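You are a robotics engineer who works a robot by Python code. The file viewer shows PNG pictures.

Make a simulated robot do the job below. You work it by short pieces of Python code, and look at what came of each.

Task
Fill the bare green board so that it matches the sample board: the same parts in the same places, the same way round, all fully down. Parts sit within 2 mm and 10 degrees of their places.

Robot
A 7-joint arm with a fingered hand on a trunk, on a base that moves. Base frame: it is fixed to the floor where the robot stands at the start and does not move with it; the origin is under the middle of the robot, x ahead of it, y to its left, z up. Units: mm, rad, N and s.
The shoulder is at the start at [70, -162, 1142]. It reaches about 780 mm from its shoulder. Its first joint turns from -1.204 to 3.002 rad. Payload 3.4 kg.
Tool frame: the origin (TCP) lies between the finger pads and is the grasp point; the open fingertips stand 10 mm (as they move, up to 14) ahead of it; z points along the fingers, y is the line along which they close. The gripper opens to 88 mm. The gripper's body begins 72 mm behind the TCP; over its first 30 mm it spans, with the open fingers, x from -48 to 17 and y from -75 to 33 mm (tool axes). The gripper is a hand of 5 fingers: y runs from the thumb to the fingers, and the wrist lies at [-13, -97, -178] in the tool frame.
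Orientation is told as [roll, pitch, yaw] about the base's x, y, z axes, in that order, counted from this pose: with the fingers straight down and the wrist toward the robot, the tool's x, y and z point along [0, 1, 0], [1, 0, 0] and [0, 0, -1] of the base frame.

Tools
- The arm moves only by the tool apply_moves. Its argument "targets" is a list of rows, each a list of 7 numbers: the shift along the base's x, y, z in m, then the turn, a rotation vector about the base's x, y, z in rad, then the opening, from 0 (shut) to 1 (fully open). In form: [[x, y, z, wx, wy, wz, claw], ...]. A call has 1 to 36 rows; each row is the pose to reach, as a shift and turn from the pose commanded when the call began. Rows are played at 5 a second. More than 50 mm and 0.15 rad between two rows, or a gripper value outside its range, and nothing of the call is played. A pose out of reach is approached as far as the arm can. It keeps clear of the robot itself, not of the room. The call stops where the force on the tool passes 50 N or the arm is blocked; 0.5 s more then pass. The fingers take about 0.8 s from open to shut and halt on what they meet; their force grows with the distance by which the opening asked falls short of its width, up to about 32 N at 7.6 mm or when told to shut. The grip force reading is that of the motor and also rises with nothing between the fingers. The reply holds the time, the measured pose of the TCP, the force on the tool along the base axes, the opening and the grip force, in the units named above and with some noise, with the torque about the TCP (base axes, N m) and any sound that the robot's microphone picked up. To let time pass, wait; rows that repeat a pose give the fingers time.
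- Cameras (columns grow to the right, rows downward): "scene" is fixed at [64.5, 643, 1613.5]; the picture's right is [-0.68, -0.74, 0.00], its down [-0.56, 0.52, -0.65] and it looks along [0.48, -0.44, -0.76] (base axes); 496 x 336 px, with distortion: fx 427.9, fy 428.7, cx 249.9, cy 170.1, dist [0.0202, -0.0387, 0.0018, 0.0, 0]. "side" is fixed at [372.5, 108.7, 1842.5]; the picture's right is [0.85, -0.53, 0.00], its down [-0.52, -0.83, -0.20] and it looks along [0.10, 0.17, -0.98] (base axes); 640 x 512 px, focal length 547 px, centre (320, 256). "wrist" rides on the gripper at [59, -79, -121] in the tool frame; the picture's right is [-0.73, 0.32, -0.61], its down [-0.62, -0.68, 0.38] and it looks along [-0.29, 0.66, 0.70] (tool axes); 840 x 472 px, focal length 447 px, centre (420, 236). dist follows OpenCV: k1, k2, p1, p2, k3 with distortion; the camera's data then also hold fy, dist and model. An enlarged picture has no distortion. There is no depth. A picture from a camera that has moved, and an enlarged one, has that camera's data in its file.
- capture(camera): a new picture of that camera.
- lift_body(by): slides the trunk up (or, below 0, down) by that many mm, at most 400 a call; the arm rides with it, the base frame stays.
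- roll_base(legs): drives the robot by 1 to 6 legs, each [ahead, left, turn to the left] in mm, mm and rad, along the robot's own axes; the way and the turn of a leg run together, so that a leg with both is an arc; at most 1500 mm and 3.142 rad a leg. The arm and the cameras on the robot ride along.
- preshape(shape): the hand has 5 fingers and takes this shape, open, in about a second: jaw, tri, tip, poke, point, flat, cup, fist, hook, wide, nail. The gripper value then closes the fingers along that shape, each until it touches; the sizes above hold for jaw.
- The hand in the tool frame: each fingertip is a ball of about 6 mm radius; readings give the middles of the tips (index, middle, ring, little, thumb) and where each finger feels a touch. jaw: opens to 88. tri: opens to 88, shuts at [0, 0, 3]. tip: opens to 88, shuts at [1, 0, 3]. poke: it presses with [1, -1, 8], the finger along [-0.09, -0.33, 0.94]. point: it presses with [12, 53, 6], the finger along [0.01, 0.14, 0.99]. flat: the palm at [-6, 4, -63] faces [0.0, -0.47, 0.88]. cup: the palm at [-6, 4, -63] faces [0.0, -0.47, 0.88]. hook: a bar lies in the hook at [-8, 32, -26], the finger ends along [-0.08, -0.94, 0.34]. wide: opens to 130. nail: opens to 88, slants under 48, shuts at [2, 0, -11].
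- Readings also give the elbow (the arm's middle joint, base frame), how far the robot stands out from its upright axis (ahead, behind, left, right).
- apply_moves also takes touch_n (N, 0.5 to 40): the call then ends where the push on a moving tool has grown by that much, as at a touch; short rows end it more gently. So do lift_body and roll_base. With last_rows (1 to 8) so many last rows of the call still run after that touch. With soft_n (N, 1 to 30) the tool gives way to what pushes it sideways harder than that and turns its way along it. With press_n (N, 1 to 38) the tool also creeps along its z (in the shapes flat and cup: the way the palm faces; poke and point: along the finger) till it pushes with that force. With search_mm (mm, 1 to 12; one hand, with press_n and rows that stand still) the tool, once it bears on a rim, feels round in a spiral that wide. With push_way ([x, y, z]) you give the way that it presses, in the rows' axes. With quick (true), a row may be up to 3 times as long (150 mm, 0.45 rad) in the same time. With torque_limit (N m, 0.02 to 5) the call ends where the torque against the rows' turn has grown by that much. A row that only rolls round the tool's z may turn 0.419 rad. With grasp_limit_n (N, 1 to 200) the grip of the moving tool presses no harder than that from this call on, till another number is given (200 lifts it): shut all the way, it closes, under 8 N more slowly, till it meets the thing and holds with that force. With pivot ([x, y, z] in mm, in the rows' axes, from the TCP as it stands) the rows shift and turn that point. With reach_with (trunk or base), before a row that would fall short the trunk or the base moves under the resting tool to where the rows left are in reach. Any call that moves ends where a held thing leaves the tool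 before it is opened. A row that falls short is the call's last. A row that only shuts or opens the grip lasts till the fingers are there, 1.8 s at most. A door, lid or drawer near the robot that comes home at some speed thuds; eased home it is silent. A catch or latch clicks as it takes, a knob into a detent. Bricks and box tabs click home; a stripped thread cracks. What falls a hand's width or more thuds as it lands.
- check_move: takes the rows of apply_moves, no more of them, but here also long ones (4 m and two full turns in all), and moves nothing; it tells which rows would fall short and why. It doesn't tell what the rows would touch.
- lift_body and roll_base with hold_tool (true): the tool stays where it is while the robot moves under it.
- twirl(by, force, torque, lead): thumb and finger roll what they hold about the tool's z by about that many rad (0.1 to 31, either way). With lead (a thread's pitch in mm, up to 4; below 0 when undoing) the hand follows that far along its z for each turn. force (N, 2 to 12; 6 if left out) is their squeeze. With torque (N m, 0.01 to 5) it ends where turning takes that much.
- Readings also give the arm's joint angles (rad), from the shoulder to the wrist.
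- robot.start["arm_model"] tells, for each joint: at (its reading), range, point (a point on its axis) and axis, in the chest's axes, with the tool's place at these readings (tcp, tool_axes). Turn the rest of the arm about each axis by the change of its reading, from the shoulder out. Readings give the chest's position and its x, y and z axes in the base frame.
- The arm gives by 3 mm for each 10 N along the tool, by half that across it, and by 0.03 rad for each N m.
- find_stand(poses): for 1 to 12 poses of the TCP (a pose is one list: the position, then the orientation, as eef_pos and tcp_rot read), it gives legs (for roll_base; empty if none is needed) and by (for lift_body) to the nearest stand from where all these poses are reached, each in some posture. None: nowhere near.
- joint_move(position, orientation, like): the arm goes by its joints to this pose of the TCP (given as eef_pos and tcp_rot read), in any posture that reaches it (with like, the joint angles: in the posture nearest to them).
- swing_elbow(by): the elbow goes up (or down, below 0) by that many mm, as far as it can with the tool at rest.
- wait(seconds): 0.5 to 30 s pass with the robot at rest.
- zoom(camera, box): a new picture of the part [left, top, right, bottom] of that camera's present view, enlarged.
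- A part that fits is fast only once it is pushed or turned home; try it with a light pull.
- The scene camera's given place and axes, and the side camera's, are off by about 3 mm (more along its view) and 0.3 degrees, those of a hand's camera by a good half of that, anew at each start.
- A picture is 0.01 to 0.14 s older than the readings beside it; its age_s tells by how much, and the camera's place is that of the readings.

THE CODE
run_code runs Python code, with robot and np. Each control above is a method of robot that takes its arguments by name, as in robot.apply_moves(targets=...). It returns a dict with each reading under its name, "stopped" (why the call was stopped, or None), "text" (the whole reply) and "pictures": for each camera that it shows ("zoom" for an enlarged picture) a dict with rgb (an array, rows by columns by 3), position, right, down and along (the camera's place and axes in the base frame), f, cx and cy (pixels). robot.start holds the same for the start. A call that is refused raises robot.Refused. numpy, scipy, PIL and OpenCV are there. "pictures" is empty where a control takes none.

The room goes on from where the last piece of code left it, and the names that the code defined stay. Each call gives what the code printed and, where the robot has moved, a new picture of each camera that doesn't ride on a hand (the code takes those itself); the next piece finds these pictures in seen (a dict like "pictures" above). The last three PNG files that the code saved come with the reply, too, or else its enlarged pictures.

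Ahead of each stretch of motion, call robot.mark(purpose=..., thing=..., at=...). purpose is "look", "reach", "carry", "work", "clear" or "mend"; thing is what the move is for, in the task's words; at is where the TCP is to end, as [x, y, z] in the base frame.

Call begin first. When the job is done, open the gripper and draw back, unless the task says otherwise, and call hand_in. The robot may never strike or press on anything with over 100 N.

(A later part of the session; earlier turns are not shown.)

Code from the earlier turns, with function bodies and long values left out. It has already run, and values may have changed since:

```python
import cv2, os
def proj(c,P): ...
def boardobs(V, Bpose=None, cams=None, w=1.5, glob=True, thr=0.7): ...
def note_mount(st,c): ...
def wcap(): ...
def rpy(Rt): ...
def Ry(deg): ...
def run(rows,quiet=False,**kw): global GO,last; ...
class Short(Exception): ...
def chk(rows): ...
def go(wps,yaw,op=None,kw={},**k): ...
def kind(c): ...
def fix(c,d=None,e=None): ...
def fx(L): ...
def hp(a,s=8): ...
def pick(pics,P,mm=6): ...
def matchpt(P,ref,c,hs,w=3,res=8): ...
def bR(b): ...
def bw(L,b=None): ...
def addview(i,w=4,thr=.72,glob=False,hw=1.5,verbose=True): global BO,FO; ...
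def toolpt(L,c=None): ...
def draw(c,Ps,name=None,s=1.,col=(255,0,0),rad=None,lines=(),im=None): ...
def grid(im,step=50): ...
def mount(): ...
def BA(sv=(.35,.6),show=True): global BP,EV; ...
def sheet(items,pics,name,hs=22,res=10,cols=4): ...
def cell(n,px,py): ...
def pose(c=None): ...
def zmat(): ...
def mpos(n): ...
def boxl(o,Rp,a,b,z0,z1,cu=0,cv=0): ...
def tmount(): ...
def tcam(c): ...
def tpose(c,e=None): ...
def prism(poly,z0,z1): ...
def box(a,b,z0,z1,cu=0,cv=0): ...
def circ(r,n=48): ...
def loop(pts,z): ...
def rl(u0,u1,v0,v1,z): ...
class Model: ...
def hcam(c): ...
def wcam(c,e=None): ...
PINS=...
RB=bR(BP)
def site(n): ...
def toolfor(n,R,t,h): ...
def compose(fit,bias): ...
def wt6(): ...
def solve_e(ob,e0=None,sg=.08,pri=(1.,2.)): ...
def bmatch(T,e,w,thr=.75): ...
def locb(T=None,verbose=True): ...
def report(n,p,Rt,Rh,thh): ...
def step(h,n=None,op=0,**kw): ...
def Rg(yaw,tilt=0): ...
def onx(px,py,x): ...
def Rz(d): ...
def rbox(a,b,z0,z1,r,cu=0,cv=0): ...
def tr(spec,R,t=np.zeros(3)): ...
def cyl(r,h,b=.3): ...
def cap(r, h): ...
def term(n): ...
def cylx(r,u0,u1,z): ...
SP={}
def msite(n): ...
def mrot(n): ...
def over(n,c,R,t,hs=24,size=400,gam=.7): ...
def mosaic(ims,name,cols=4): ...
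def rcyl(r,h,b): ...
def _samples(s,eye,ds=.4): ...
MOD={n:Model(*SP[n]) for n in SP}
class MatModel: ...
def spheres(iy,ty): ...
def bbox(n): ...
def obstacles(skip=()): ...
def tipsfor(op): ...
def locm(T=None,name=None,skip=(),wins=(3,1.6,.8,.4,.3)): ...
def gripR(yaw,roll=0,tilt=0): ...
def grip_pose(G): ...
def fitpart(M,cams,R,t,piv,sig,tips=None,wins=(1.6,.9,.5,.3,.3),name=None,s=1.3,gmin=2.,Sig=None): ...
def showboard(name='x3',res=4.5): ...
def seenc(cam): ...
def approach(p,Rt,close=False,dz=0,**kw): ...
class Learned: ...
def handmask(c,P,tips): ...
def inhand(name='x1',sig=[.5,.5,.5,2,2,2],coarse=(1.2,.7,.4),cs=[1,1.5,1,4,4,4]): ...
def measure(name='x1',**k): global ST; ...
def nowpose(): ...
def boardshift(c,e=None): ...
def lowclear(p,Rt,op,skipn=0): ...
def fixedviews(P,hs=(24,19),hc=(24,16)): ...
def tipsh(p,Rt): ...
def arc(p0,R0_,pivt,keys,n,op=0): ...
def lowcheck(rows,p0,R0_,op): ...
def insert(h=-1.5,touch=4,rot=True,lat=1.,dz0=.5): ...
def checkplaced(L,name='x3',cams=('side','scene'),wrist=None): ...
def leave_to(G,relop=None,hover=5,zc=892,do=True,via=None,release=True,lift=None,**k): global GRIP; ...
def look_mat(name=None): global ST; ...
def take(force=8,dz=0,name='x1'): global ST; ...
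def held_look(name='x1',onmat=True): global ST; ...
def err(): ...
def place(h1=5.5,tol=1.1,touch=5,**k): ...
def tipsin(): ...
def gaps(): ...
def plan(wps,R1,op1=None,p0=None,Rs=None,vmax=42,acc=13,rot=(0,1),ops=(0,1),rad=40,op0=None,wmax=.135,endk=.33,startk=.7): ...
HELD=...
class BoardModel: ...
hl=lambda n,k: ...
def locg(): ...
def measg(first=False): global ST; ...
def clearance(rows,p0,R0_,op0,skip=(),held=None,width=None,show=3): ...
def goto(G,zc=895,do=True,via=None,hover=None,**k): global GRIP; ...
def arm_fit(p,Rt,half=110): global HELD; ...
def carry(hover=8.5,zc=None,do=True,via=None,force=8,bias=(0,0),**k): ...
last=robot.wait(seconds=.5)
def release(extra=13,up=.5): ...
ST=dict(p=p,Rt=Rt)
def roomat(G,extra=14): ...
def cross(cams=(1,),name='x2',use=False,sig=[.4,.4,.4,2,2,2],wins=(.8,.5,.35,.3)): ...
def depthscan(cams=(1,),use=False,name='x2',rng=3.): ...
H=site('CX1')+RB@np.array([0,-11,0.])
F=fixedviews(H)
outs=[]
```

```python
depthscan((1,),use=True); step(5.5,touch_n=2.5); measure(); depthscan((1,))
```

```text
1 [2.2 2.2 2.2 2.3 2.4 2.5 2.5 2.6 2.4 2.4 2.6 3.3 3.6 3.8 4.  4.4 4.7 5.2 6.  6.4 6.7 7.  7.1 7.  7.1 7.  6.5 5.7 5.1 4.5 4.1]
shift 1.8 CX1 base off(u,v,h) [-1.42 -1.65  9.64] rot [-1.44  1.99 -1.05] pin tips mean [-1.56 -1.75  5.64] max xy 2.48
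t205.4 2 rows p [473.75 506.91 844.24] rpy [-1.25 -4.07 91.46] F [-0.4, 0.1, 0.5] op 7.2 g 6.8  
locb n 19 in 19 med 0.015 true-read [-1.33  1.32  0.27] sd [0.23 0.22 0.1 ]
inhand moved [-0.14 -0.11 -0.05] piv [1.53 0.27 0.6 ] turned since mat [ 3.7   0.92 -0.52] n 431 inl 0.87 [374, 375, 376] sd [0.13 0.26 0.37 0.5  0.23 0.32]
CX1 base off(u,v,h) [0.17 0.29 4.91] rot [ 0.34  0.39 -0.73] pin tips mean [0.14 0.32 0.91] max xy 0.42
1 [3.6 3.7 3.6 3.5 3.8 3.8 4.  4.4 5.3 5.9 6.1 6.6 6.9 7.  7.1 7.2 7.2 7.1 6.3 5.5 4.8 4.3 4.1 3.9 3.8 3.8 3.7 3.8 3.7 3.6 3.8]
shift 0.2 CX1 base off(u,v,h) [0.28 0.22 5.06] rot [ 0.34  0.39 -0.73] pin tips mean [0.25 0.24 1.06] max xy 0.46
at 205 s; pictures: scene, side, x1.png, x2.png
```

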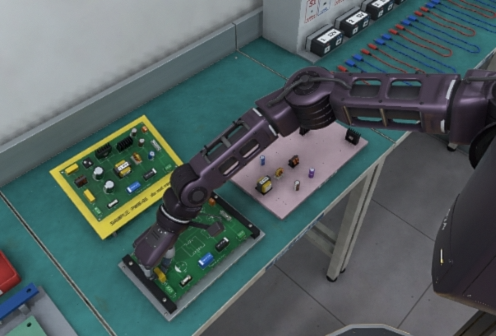

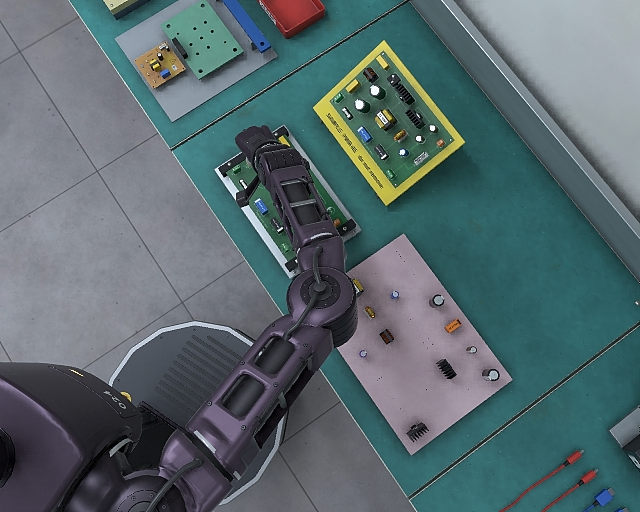

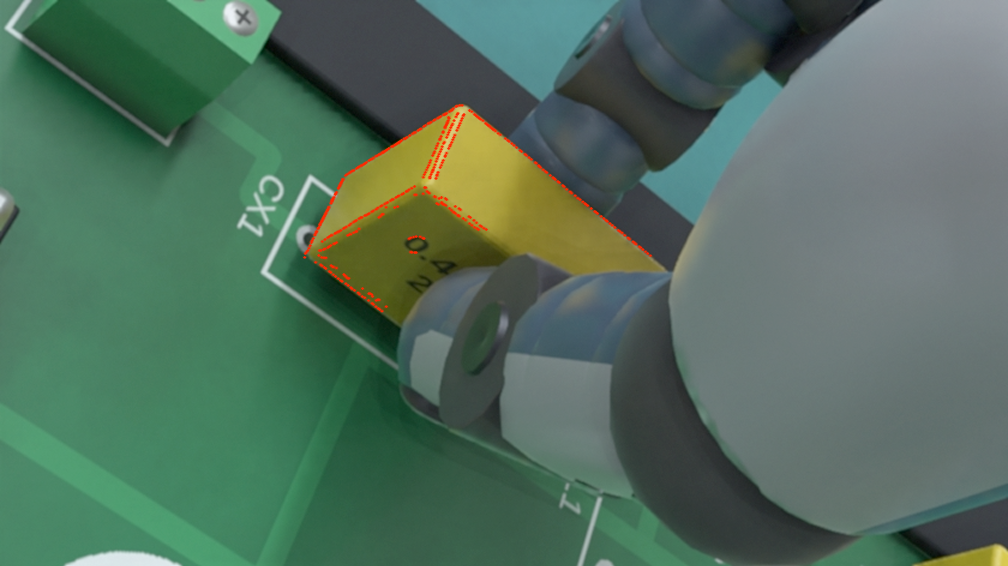

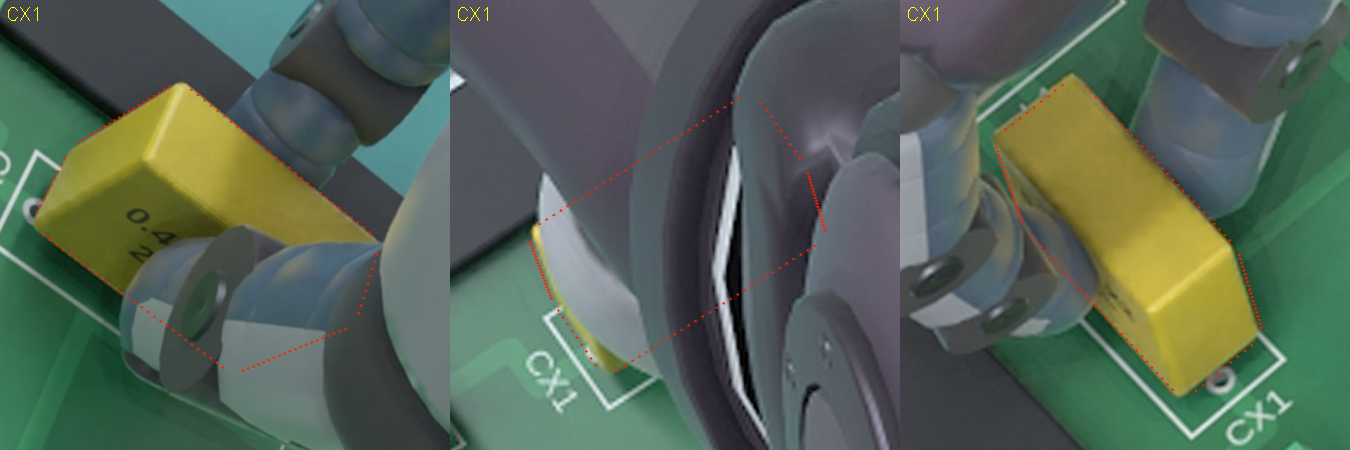

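```python
insert(-2,4.5,dz0=.3,lat=.6); measure()
```

```text
t206.9 5 rows p [473.71 508.59 838.8 ] rpy [-0.95 -3.72 92.01] F [-1.3, -2.0, 2.5] op 7.1 g 7.3  
locb n 17 in 17 med 0.013 true-read [-1.55  0.02  0.8 ] sd [0.23 0.23 0.1 ]
inhand moved [-0.08  0.2  -0.25] piv [1.45 0.47 0.34] turned since mat [ 3.35  0.91 -0.96] n 446 inl 0.87 [388, 390, 390] sd [0.13 0.26 0.37 0.44 0.22 0.3 ]
CX1 base off(u,v,h) [-0.4   0.02  0.27] rot [0.   0.42 0.21] pin tips mean [-0.43  0.02 -3.73] max xy 0.47
at 207 s; pictures: scene, side, x1.png
```

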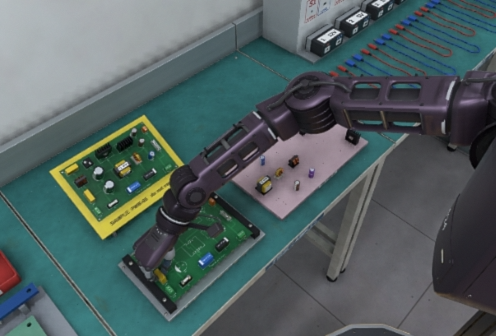

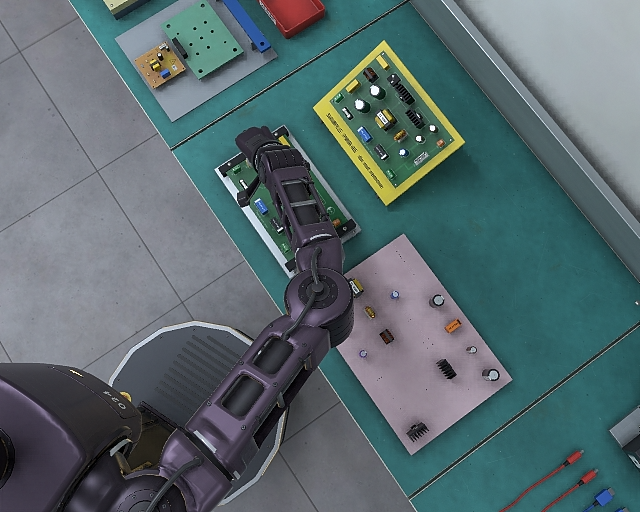

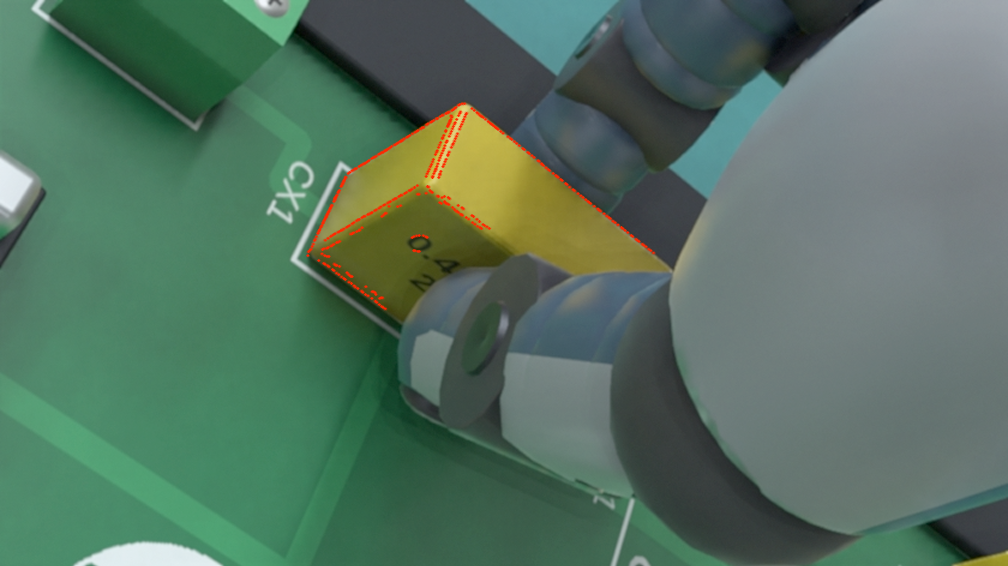

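```python
g=release(13); assert g>1.5
outs=[]
for n in ('L1','L2','T1'):
    F=fixedviews(msite(n)+[0,0,12]); outs+=[over(n,c,mrot(n),msite(n),24,420) for c in F]
mosaic(outs,'x2',4)
for G_ in (dict(n='L1',yaw=90,w=23.7,h=18),dict(n='L1',yaw=0,w=18,h=15),dict(n='L2',yaw=0,w=13,h=17)): roomat(G_,13)
print(PINS['L1'],PINS['L2'])
for n in ('L1','L2'):
    M=MOD[n]; print(n,type(M),M.__dict__.keys())
```

```text
released: op 22.6 gaps index 6.1 thumb 6.2 touch None F [0.7, -0.4, -0.3]
{'n': 'L1', 'yaw': 90, 'w': 23.7, 'h': 18}
  mat clear [('L2@mat', (5.6, 1)), ('C9@mat', (34.1, 1)), ('purple', (45.5, 1))]
  boardclear [('railL', (7.4, 1)), ('BR1', (14.2, 1)), ('CX2', (21.6, 1))]
  m 0.70  m 0.65  m 0.48  m 0.57
{'n': 'L1', 'yaw': 0, 'w': 18, 'h': 15}
  mat clear [('purple', (13.9, 1)), ('L2@mat', (37.4, 1)), ('C7@mat', (45.9, 1))]
  boardclear [('CX1', (-4.8, 1)), ('CX2', (-2.9, 1)), ('railL', (16.1, 1))]
  m 0.41  m 0.31  m 0.27  m 0.28
{'n': 'L2', 'yaw': 0, 'w': 13, 'h': 17}
  mat clear [('C7@mat', (16.9, 1)), ('C9@mat', (17.3, 1)), ('L1@mat', (24.5, 1))]
  boardclear [('CN3', (26.4, 1)), ('K2', (34.9, 1)), ('K1', (40.8, 1))]
  m 0.31  m 0.24  m 0.83  m 0.78
[(-5, 6.5), (5, 6.5), (-5, -6.5), (5, -6.5)] [(0, 7.5), (0, -7.5)]
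L1 <class 'Model'> dict_keys(['eq', 'E', 'dec', 'A', 'B', 'N1', 'N2'])
L2 <class 'Model'> dict_keys(['eq', 'E', 'dec', 'A', 'B', 'N1', 'N2'])
at 209 s; pictures: scene, side, x2.png
```

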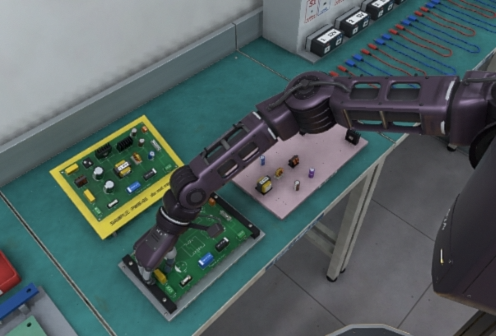

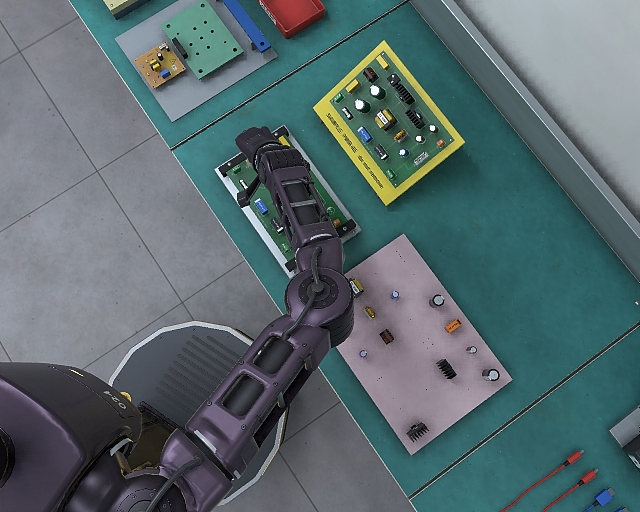

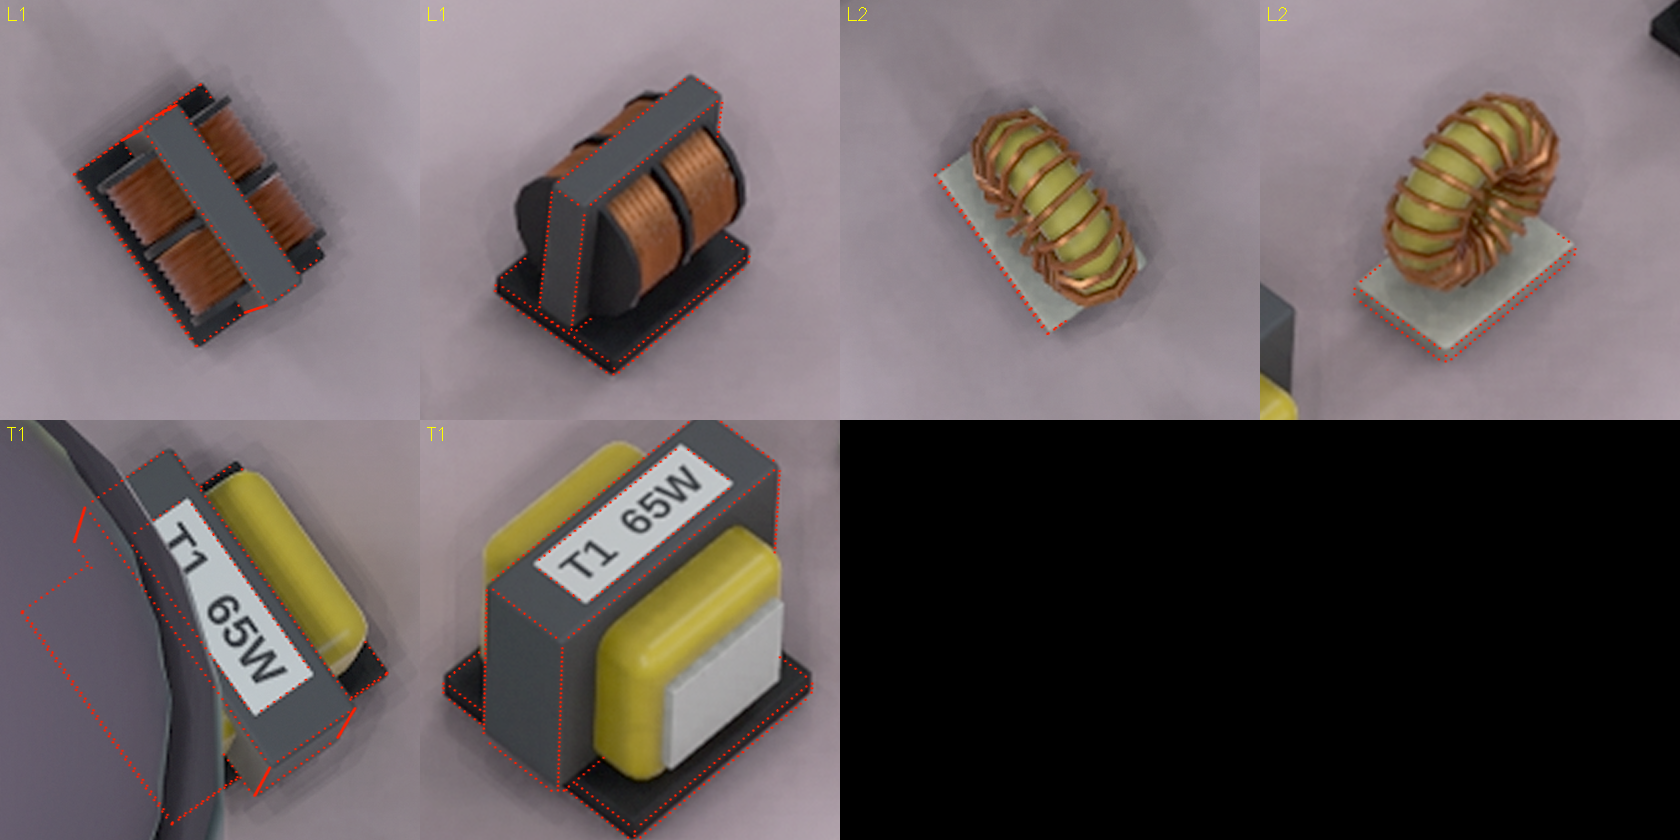

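```python
G=dict(n='L1',yaw=90,w=23.7,h=17.5,gap=12,half=130)
goto(G)
```

```text
clear [('railL', (4.0, 1)), ('L2@mat', (11.7, 19)), ('CN1', (24.9, 1))]
at grip clear [('L2@mat', (5.9, 1)), ('C9@mat', (33.8, 1)), ('purple', (45.4, 1))]
t213.2 19 rows p [506.34  87.93 844.17] rpy [-0.06 -0.   93.04] F [0.8, -0.6, -0.1] op 33.9 g 0.0  
locm n 828 inl 0.49 true-read [-0.06  0.27 -0.75] sd [0.24 0.17 0.2 ]
to go (tool) [-1.15  0.77 12.2 ] [-0.07 -0.   -0.14]
model vs map [ 0.03 -0.08 -0.12] n 321 inl 0.85
at 213 s; pictures: scene, side, x2.png
```

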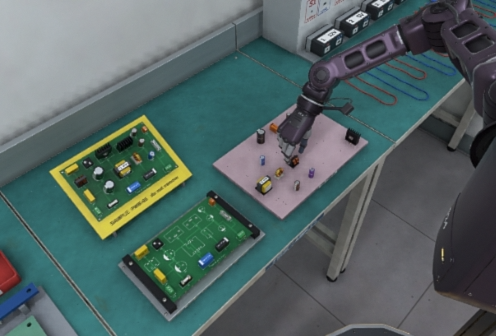

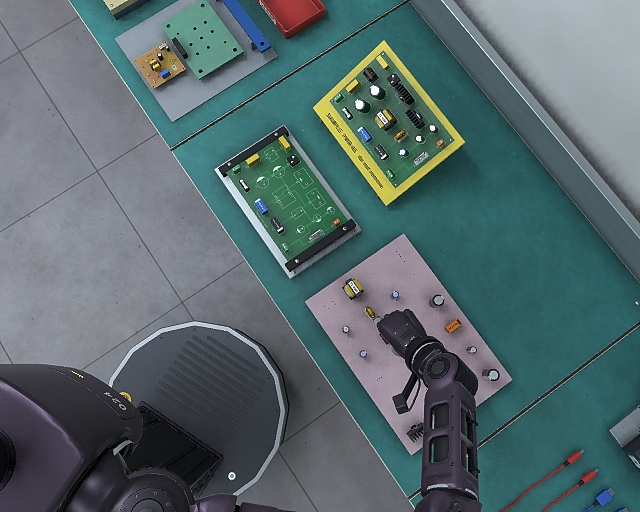

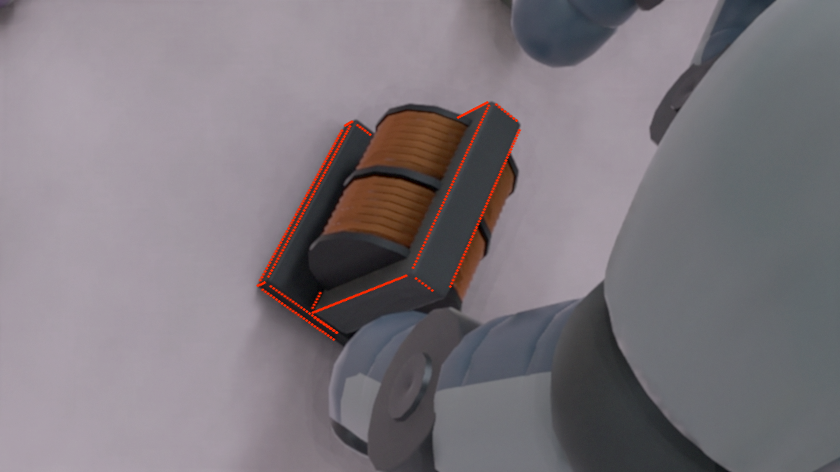

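```python
take(force=8)
```

```text
t215.8 5 rows p [508.69  87.99 830.9 ] rpy [-0.06 -0.09 93.  ] F [0.2, 0.5, -0.5] op 19.4 g 8.3  
locm n 616 inl 0.44 true-read [-0.39  0.47 -0.19] sd [0.22 0.16 0.24]
inhand moved [ 0.22 -0.1  -0.06] piv [ 1.4  -0.46  1.82] turned since mat [ 0.52 -0.02 -0.98] n 748 inl 0.96 [719, 719, 718] sd [0.1  0.15 0.23 0.25 0.18 0.18]
tips in part [[-16.1, 0.3, 16.1], [15.8, 0.9, 17.2]] touch in part [[-12.2, 0.2, 17.4], [11.7, 0.9, 17.0]]
at 216 s; pictures: scene, side, x1.png
```

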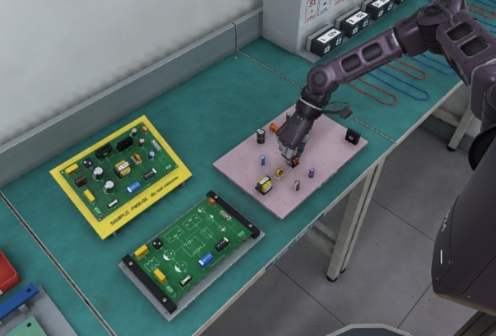

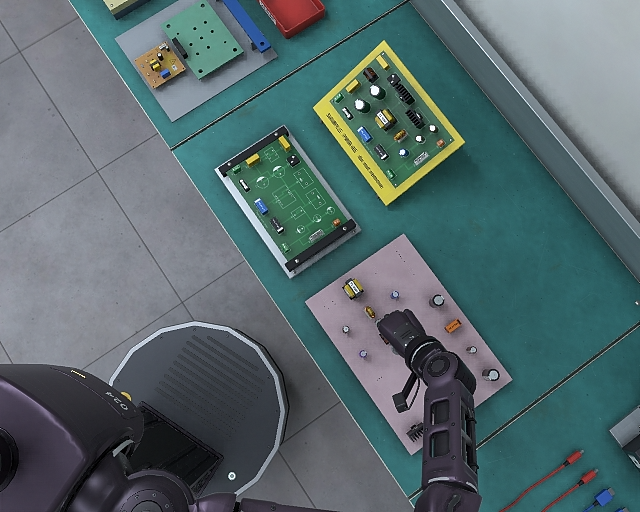

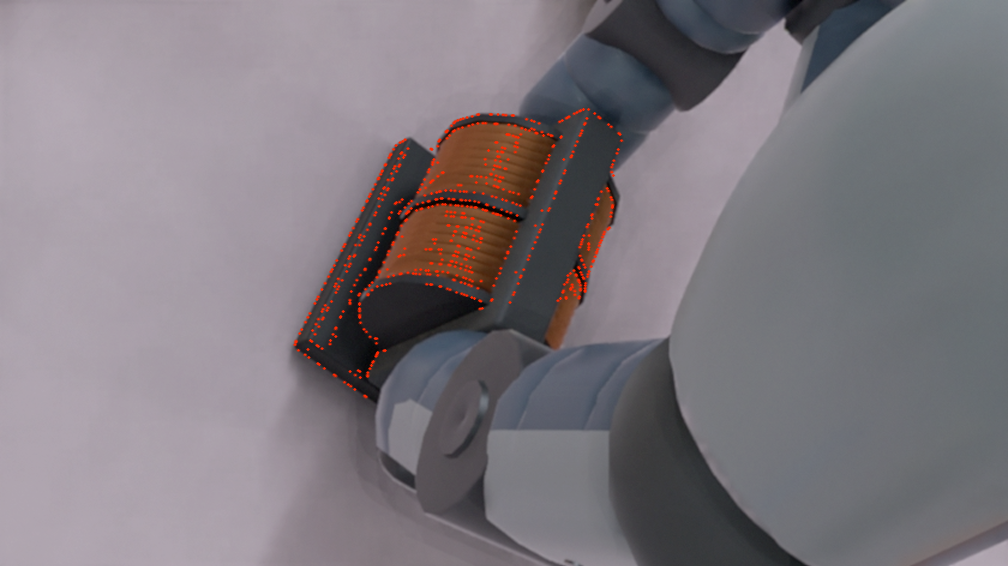

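```python
carry(force=8,bias=(1.2,.3)); cross(); depthscan((1,))
```

```text
clear [('railL', (10.3, 19)), ('L2@mat', (12.3, 1)), ('CX1', (16.3, 19))]
19 rows to [510.66 503.94 852.82] [ 0.03 -0.51 91.72]
t219.9 19 rows p [511.04 505.23 853.44] rpy [ 0.22 -0.34 91.62] F [0.1, -0.1, 0.1] op 20.1 g 7.6  
locb n 28 in 28 med 0.018 true-read [ 0.11  0.5  -0.81] sd [0.21 0.21 0.09]
inhand moved [-0.52 -0.25 -0.11] piv [ 0.89 -0.72  1.72] turned since mat [ 0.09 -0.45  0.64] n 704 inl 0.89 [622, 406, 625] sd [0.12 0.19 0.28 0.34 0.2  0.22]
L1 base off(u,v,h) [-0.38  1.49  8.41] rot [ 0.32  0.27 -1.72] pin tips mean [-0.39  1.51  4.41] max xy 1.77
tips in part [[-15.8, 1.1, 15.5], [15.5, 0.9, 17.2]]
cross inl 0.60 L1 base off(u,v,h) [-0.27  1.72  8.58] rot [ 1.1   0.03 -1.95] pin tips mean [-0.27  1.79  4.58] max xy 2.03
piv [ 0.9  -0.75  1.55]
1 [4.4 4.4 4.6 4.6 4.7 4.6 4.6 4.7 4.8 4.9 5.1 5.2 5.4 5.5 5.6 5.6 5.6 5.4 5.2 5.  4.8 4.6 4.5 4.5 4.4 4.3 4.2 4.1 4.  3.9 3.7]
shift 0.0 L1 base off(u,v,h) [-0.38  1.49  8.41] rot [ 0.32  0.27 -1.72] pin tips mean [-0.39  1.51  4.41] max xy 1.77
at 220 s; pictures: scene, side, x1.png, x2.png
```

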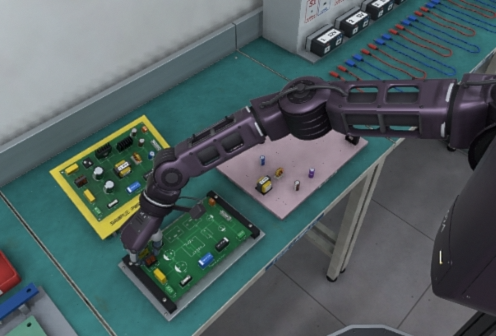

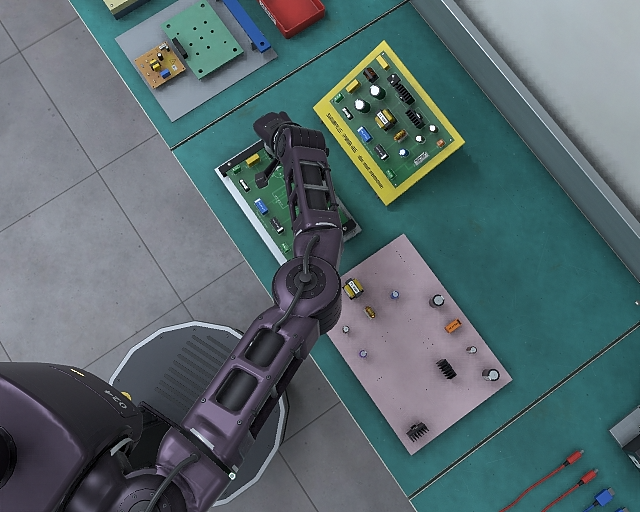

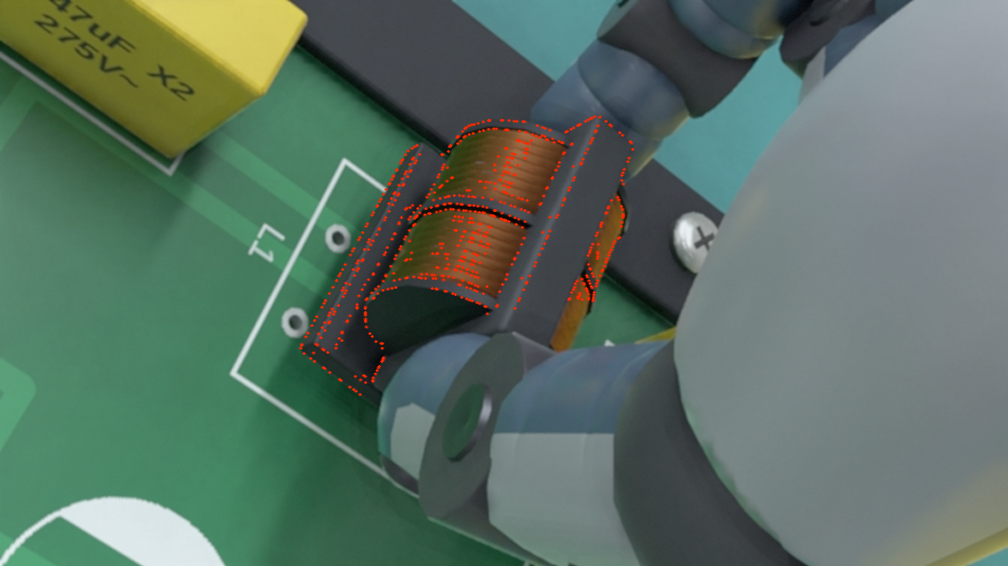

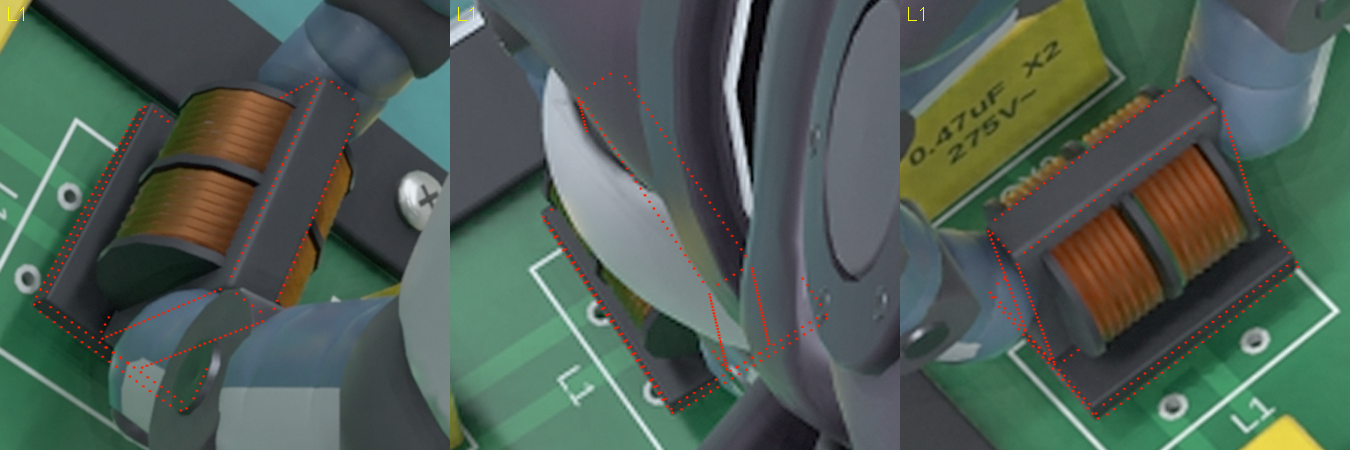

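```python
place()
```

```text
t220.7 2 rows p [511.3  504.39 850.99] rpy [ 0.25 -0.11 93.23] F [-0.8, 0.4, -0.2] op 20.0 g 8.1  
locb n 26 in 26 med 0.019 true-read [-1.43  0.36 -1.12] sd [0.21 0.21 0.09]
inhand moved [ 0.   -0.03 -0.04] piv [ 0.89 -0.75  1.68] turned since mat [ 0.13 -0.52  0.61] n 722 inl 0.90 [648, 649, 648] sd [0.13 0.2  0.29 0.35 0.2  0.22]
L1 base off(u,v,h) [0.67 0.14 5.7 ] rot [0.22 0.03 0.02] pin tips mean [0.67 0.16 1.7 ] max xy 0.69
t222.2 5 rows p [511.59 505.1  848.69] rpy [ 0.36 -0.19 93.28] F [-0.8, 1.0, 1.3] op 20.1 g 8.3 STOP stopped in row 5: the force on the tool changed by as much as was asked; the commanded pose now lies on the row's line, as far along as the tool got
locb n 27 in 27 med 0.018 true-read [-0.6  -0.24 -0.95] sd [0.2  0.2  0.08]
inhand moved [-0.51 -0.11 -0.34] piv [ 0.37 -0.86  1.35] turned since mat [-0.01 -0.25 -1.43] n 731 inl 0.88 [304, 638, 641] sd [0.12 0.19 0.29 0.34 0.19 0.22]
L1 base off(u,v,h) [0.67 1.7  3.9 ] rot [-0.04  0.19  2.06] pin tips mean [ 0.65  1.7  -0.1 ] max xy 2.08
at 222 s; pictures: scene, side, x1.png
```

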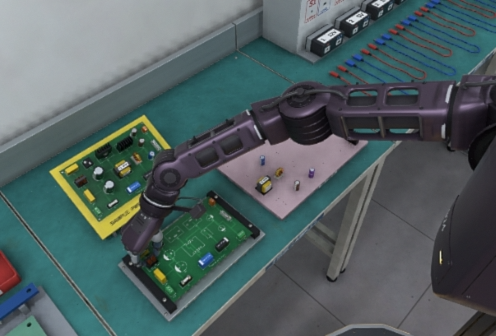

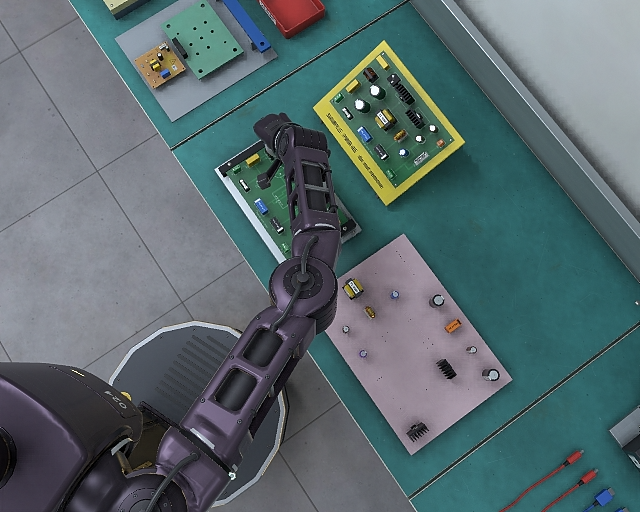

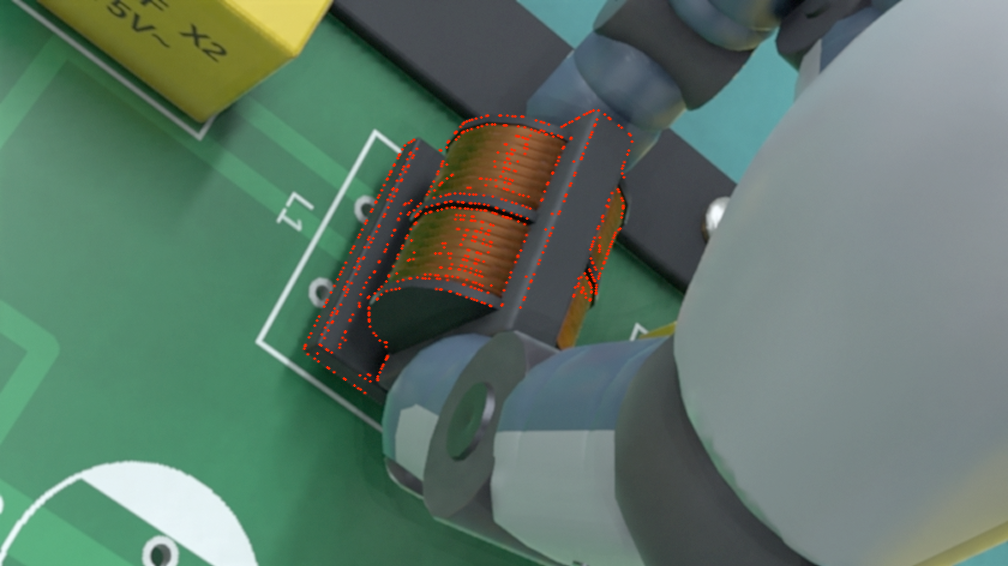

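```python
insert(-2,4.5,dz0=-.6); measure()
```

```text
t223.3 4 rows p [509.43 504.98 844.19] rpy [ 0.65  0.11 91.22] F [1.7, 0.2, 3.3] op 20.3 g 7.7  
locb n 24 in 24 med 0.022 true-read [-0.86  0.25 -0.7 ] sd [0.22 0.21 0.1 ]
inhand moved [-0.41 -0.03 -0.36] piv [-0.04 -0.89  0.98] turned since mat [-0.08 -0.99 -1.7 ] n 706 inl 0.80 [357, 568, 568] sd [0.12 0.19 0.28 0.37 0.22 0.23]
L1 base off(u,v,h) [ 0.28 -0.21  0.02] rot [0.31 0.01 0.29] pin tips mean [ 0.28 -0.19 -3.98] max xy 0.38
at 223 s; pictures: scene, side, x1.png
```

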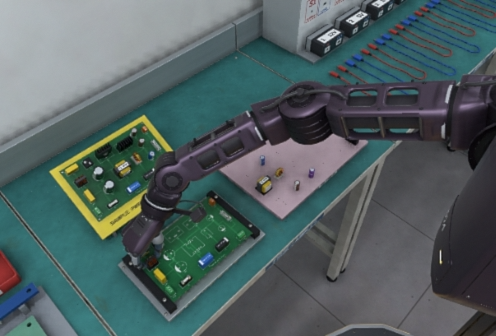

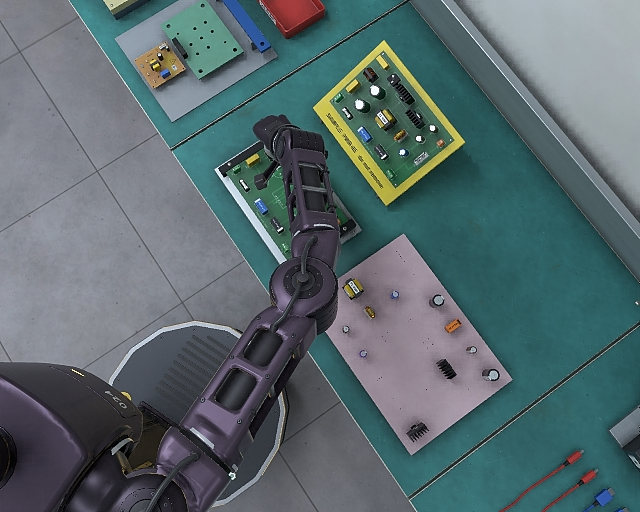

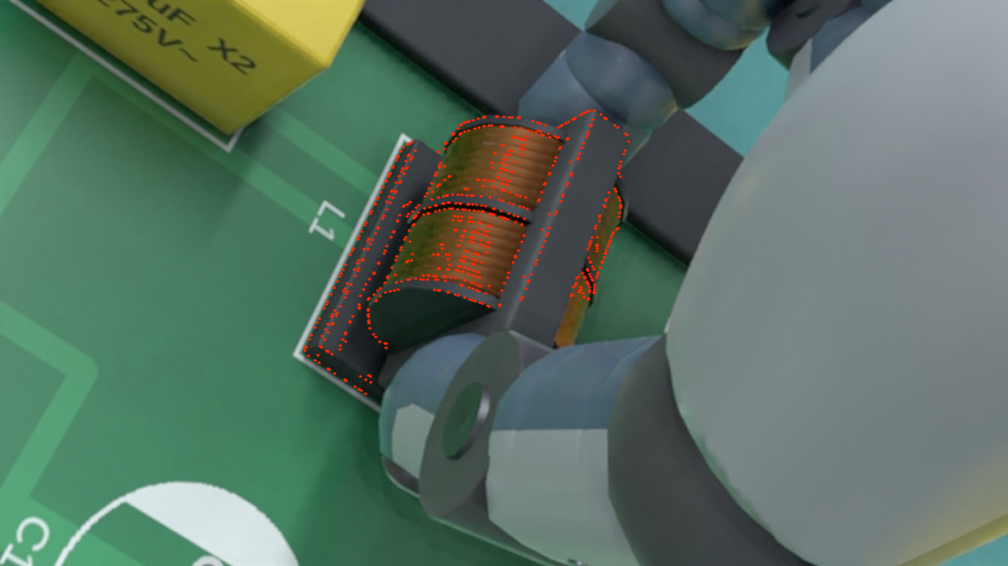

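```python
g=release(13); assert g>1.5
print([k for k in Model.__dict__])
print(np.unique(np.round(np.r_[MOD['L2'].A,MOD['L2'].B],2),axis=0))
```

```text
released: op 37.4 gaps index 7.4 thumb 5.2 touch None F [-0.1, -0.4, -0.6]
['__module__', '__firstlineno__', '__init__', 'hidden', 'samples', '__static_attributes__', '__dict__', '__weakref__', '__doc__']
[[ -7. -11.   0.]
 [ -7. -11.   2.]
 [ -7.  11.   0.]
 [ -7.  11.   2.]
 [  7. -11.   0.]
 [  7. -11.   2.]
 [  7.  11.   0.]
 [  7.  11.   2.]]
at 226 s; pictures: scene, side
```

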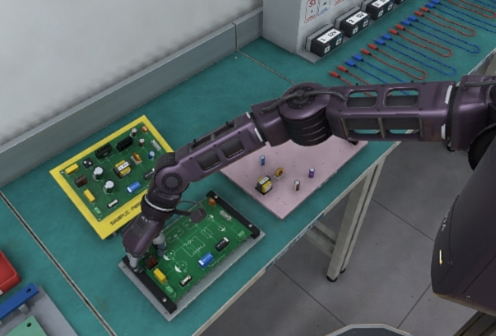

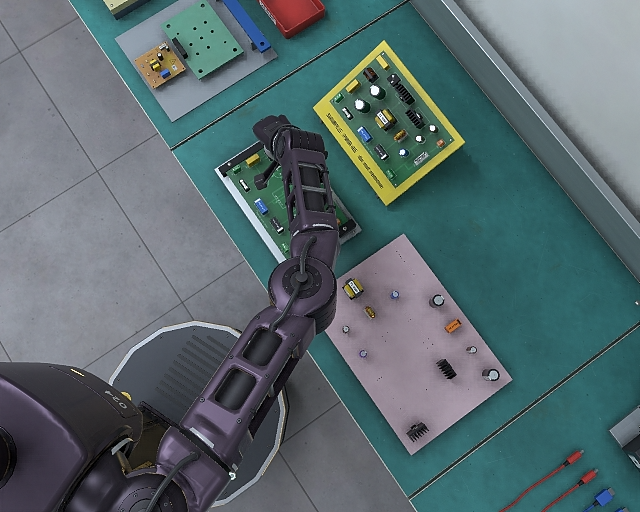

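```python
print([ (V.shape,V.min(0),V.max(0)) for V in SP['L2'][2]])
def torus(Rm,r,zc,n=20,m=12):
    ring=lambda a:np.array([[r*np.cos(b),(Rm+r*np.sin(b))*np.cos(a),zc+(Rm+r*np.sin(b))*np.sin(a)] for b in np.arange(m)*2*np.pi/m])
    return [np.r_[ring(2*np.pi*k/n),ring(2*np.pi*(k+1)/n)] for k in range(n)]
F=fixedviews(msite('L2')+[0,0,12]); outs=[]
for Rm,r,zc in ((7.6,5.,14.),):
    MOD['tmp']=Model(SP['L2'][0]+torus(Rm,r,zc))
    outs+=[over('tmp',c,mrot('L2'),msite('L2'),20,700) for c in F]
mosaic(outs,'x2',2)
```

```text
[((48, 3), array([ -5.6, -12. ,   2. ]), array([ 5.6, 12. , 26. ]))]
at 226 s; pictures: x2.png
```

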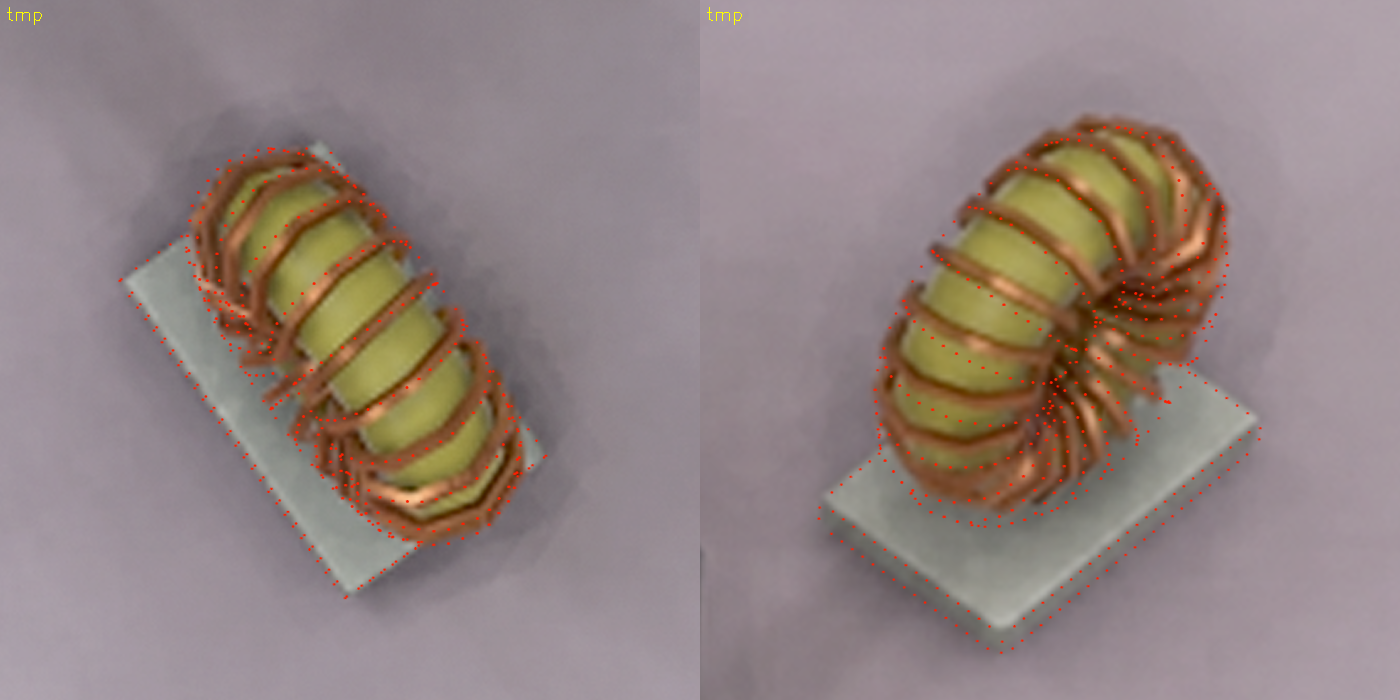

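```python
MOD['L2']=Model(SP['L2'][0],SP['L2'][1],torus(7.2,4.7,15.2)); del MOD['tmp']
G=dict(n='L2',yaw=0,w=11,h=17.5,gap=15,half=130)
goto(G,hover=17)
```

```text
clear [('railL', (6.7, 1)), ('BR1', (15.0, 1)), ('CX1', (22.7, 1))]
at grip clear [('C7@mat', (17.1, 1)), ('C9@mat', (17.4, 1)), ('T1@mat', (29.4, 1))]
t230.5 21 rows p [505.87 140.61 847.12] rpy [-0.16  0.4   2.9 ] F [0.2, -0.2, -1.6] op 25.8 g 0.0  
locm n 776 inl 0.55 true-read [-0.34  1.17 -0.32] sd [0.11 0.2  0.13]
to go (tool) [-0.03  0.12 15.58] [ 0.14 -0.44 -0.15]
model vs map [-0.11  0.06 -0.04] n 131 inl 0.68
at 231 s; pictures: scene, side, x2.png
```

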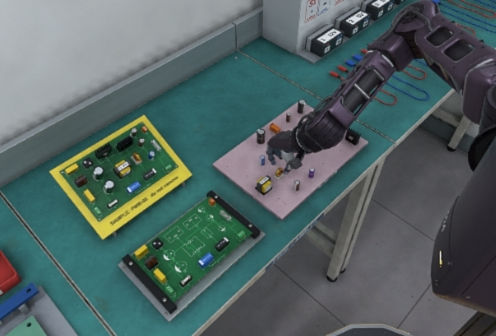

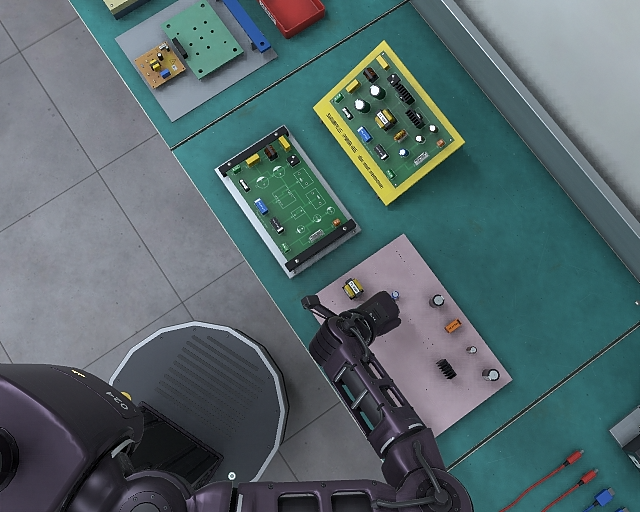

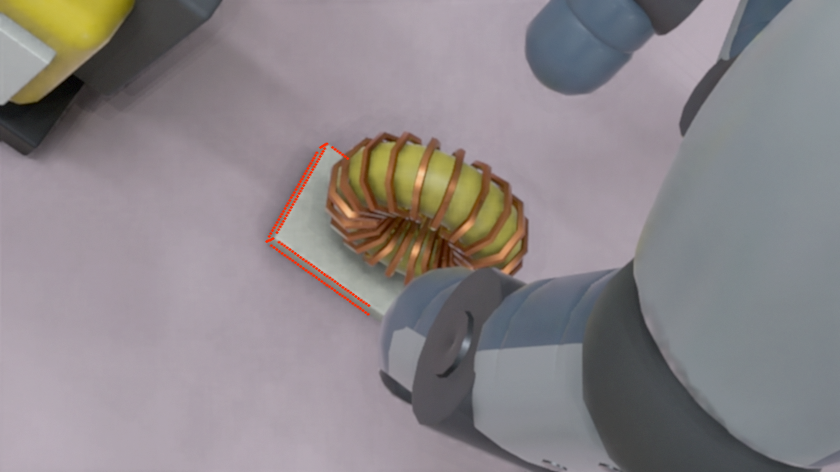

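```python
take(force=7)
```

```text
t233.7 5 rows p [504.39 141.82 830.42] rpy [-0.23 -0.41  2.61] F [0.4, -0.6, 0.4] op 9.3 g 7.1  
locm n 627 inl 0.53 true-read [0.75 1.   0.35] sd [0.09 0.19 0.13]
inhand moved [ 0.2   0.64 -0.32] piv [-0.62 -0.02  1.61] turned since mat [ 1.54  0.33 -3.07] n 409 inl 0.85 [335, 346, 321] sd [0.14 0.23 0.35 0.37 0.27 0.61]
tips in part [[-9.1, -2.0, 16.4], [8.5, -0.8, 16.7]] touch in part [[-5.2, -1.6, 15.6], [4.7, -2.6, 17.0]]
at 234 s; pictures: scene, side, x1.png
```

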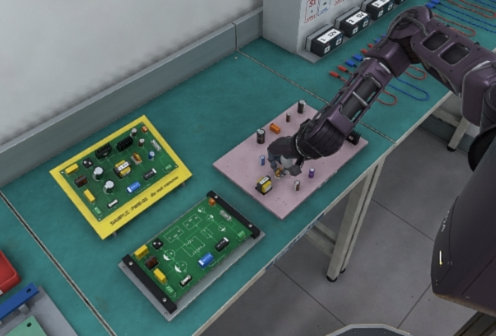

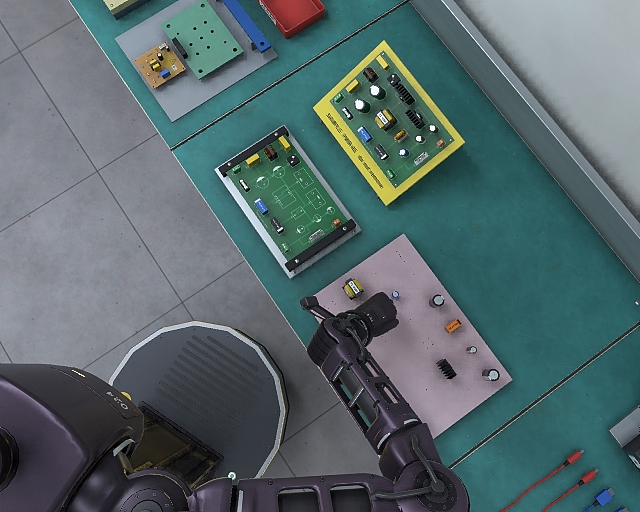

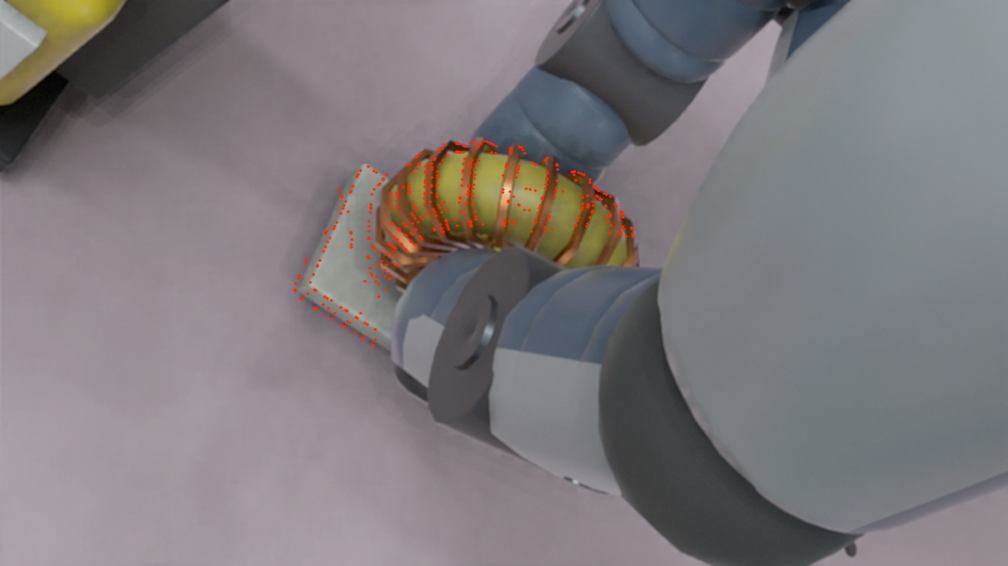

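```python
HELD['w']=10
carry(force=7,bias=(1,0)); cross(); depthscan((1,))
```

```text
clear [('T1@mat', (21.2, 4)), ('C9@mat', (23.5, 1)), ('C7@mat', (24.9, 1))]
20 rows to [490.57 374.55 852.61] [-0.29 -1.54 89.64]
t238.1 20 rows p [491.53 373.19 853.3 ] rpy [-0.22 -1.47 89.74] F [0.5, -0.9, 0.2] op 8.5 g 7.1  
locb n 60 in 59 med 0.022 true-read [-1.65  0.4   0.1 ] sd [0.1  0.08 0.05]
inhand moved [0.68 0.2  0.23] piv [0.06 0.18 1.84] turned since mat [ 1.84  1.77 -0.65] n 391 inl 0.74 [181, 188, 291] sd [0.14 0.24 0.34 0.47 0.31 0.77]
L2 base off(u,v,h) [ 1.74 -1.89  9.08] rot [-1.59 -0.23 -2.28] pin tips mean [ 1.75 -2.    5.08] max xy 2.87
tips in part [[-8.8, -1.7, 16.7], [9.2, -1.8, 16.4]]
cross inl 0.56 L2 base off(u,v,h) [ 2.28 -2.05  9.33] rot [-2.28 -1.34 -3.21] pin tips mean [ 2.37 -2.22  5.34] max xy 3.58
piv [-0.01 -0.03  1.59]
1 [3.8 4.  4.  4.  4.2 4.3 4.3 4.3 4.2 4.2 4.2 4.3 4.4 4.5 5.  5.2 5.1 5.2 5.7 6.2 6.2 6.1 6.1 6.1 6.2 6.1 5.6 5.1 4.7 4.5 4.3]
shift 1.0 L2 base off(u,v,h) [ 2.24 -2.27  9.85] rot [-1.59 -0.23 -2.28] pin tips mean [ 2.25 -2.38  5.85] max xy 3.50
at 238 s; pictures: scene, side, x1.png, x2.png
```

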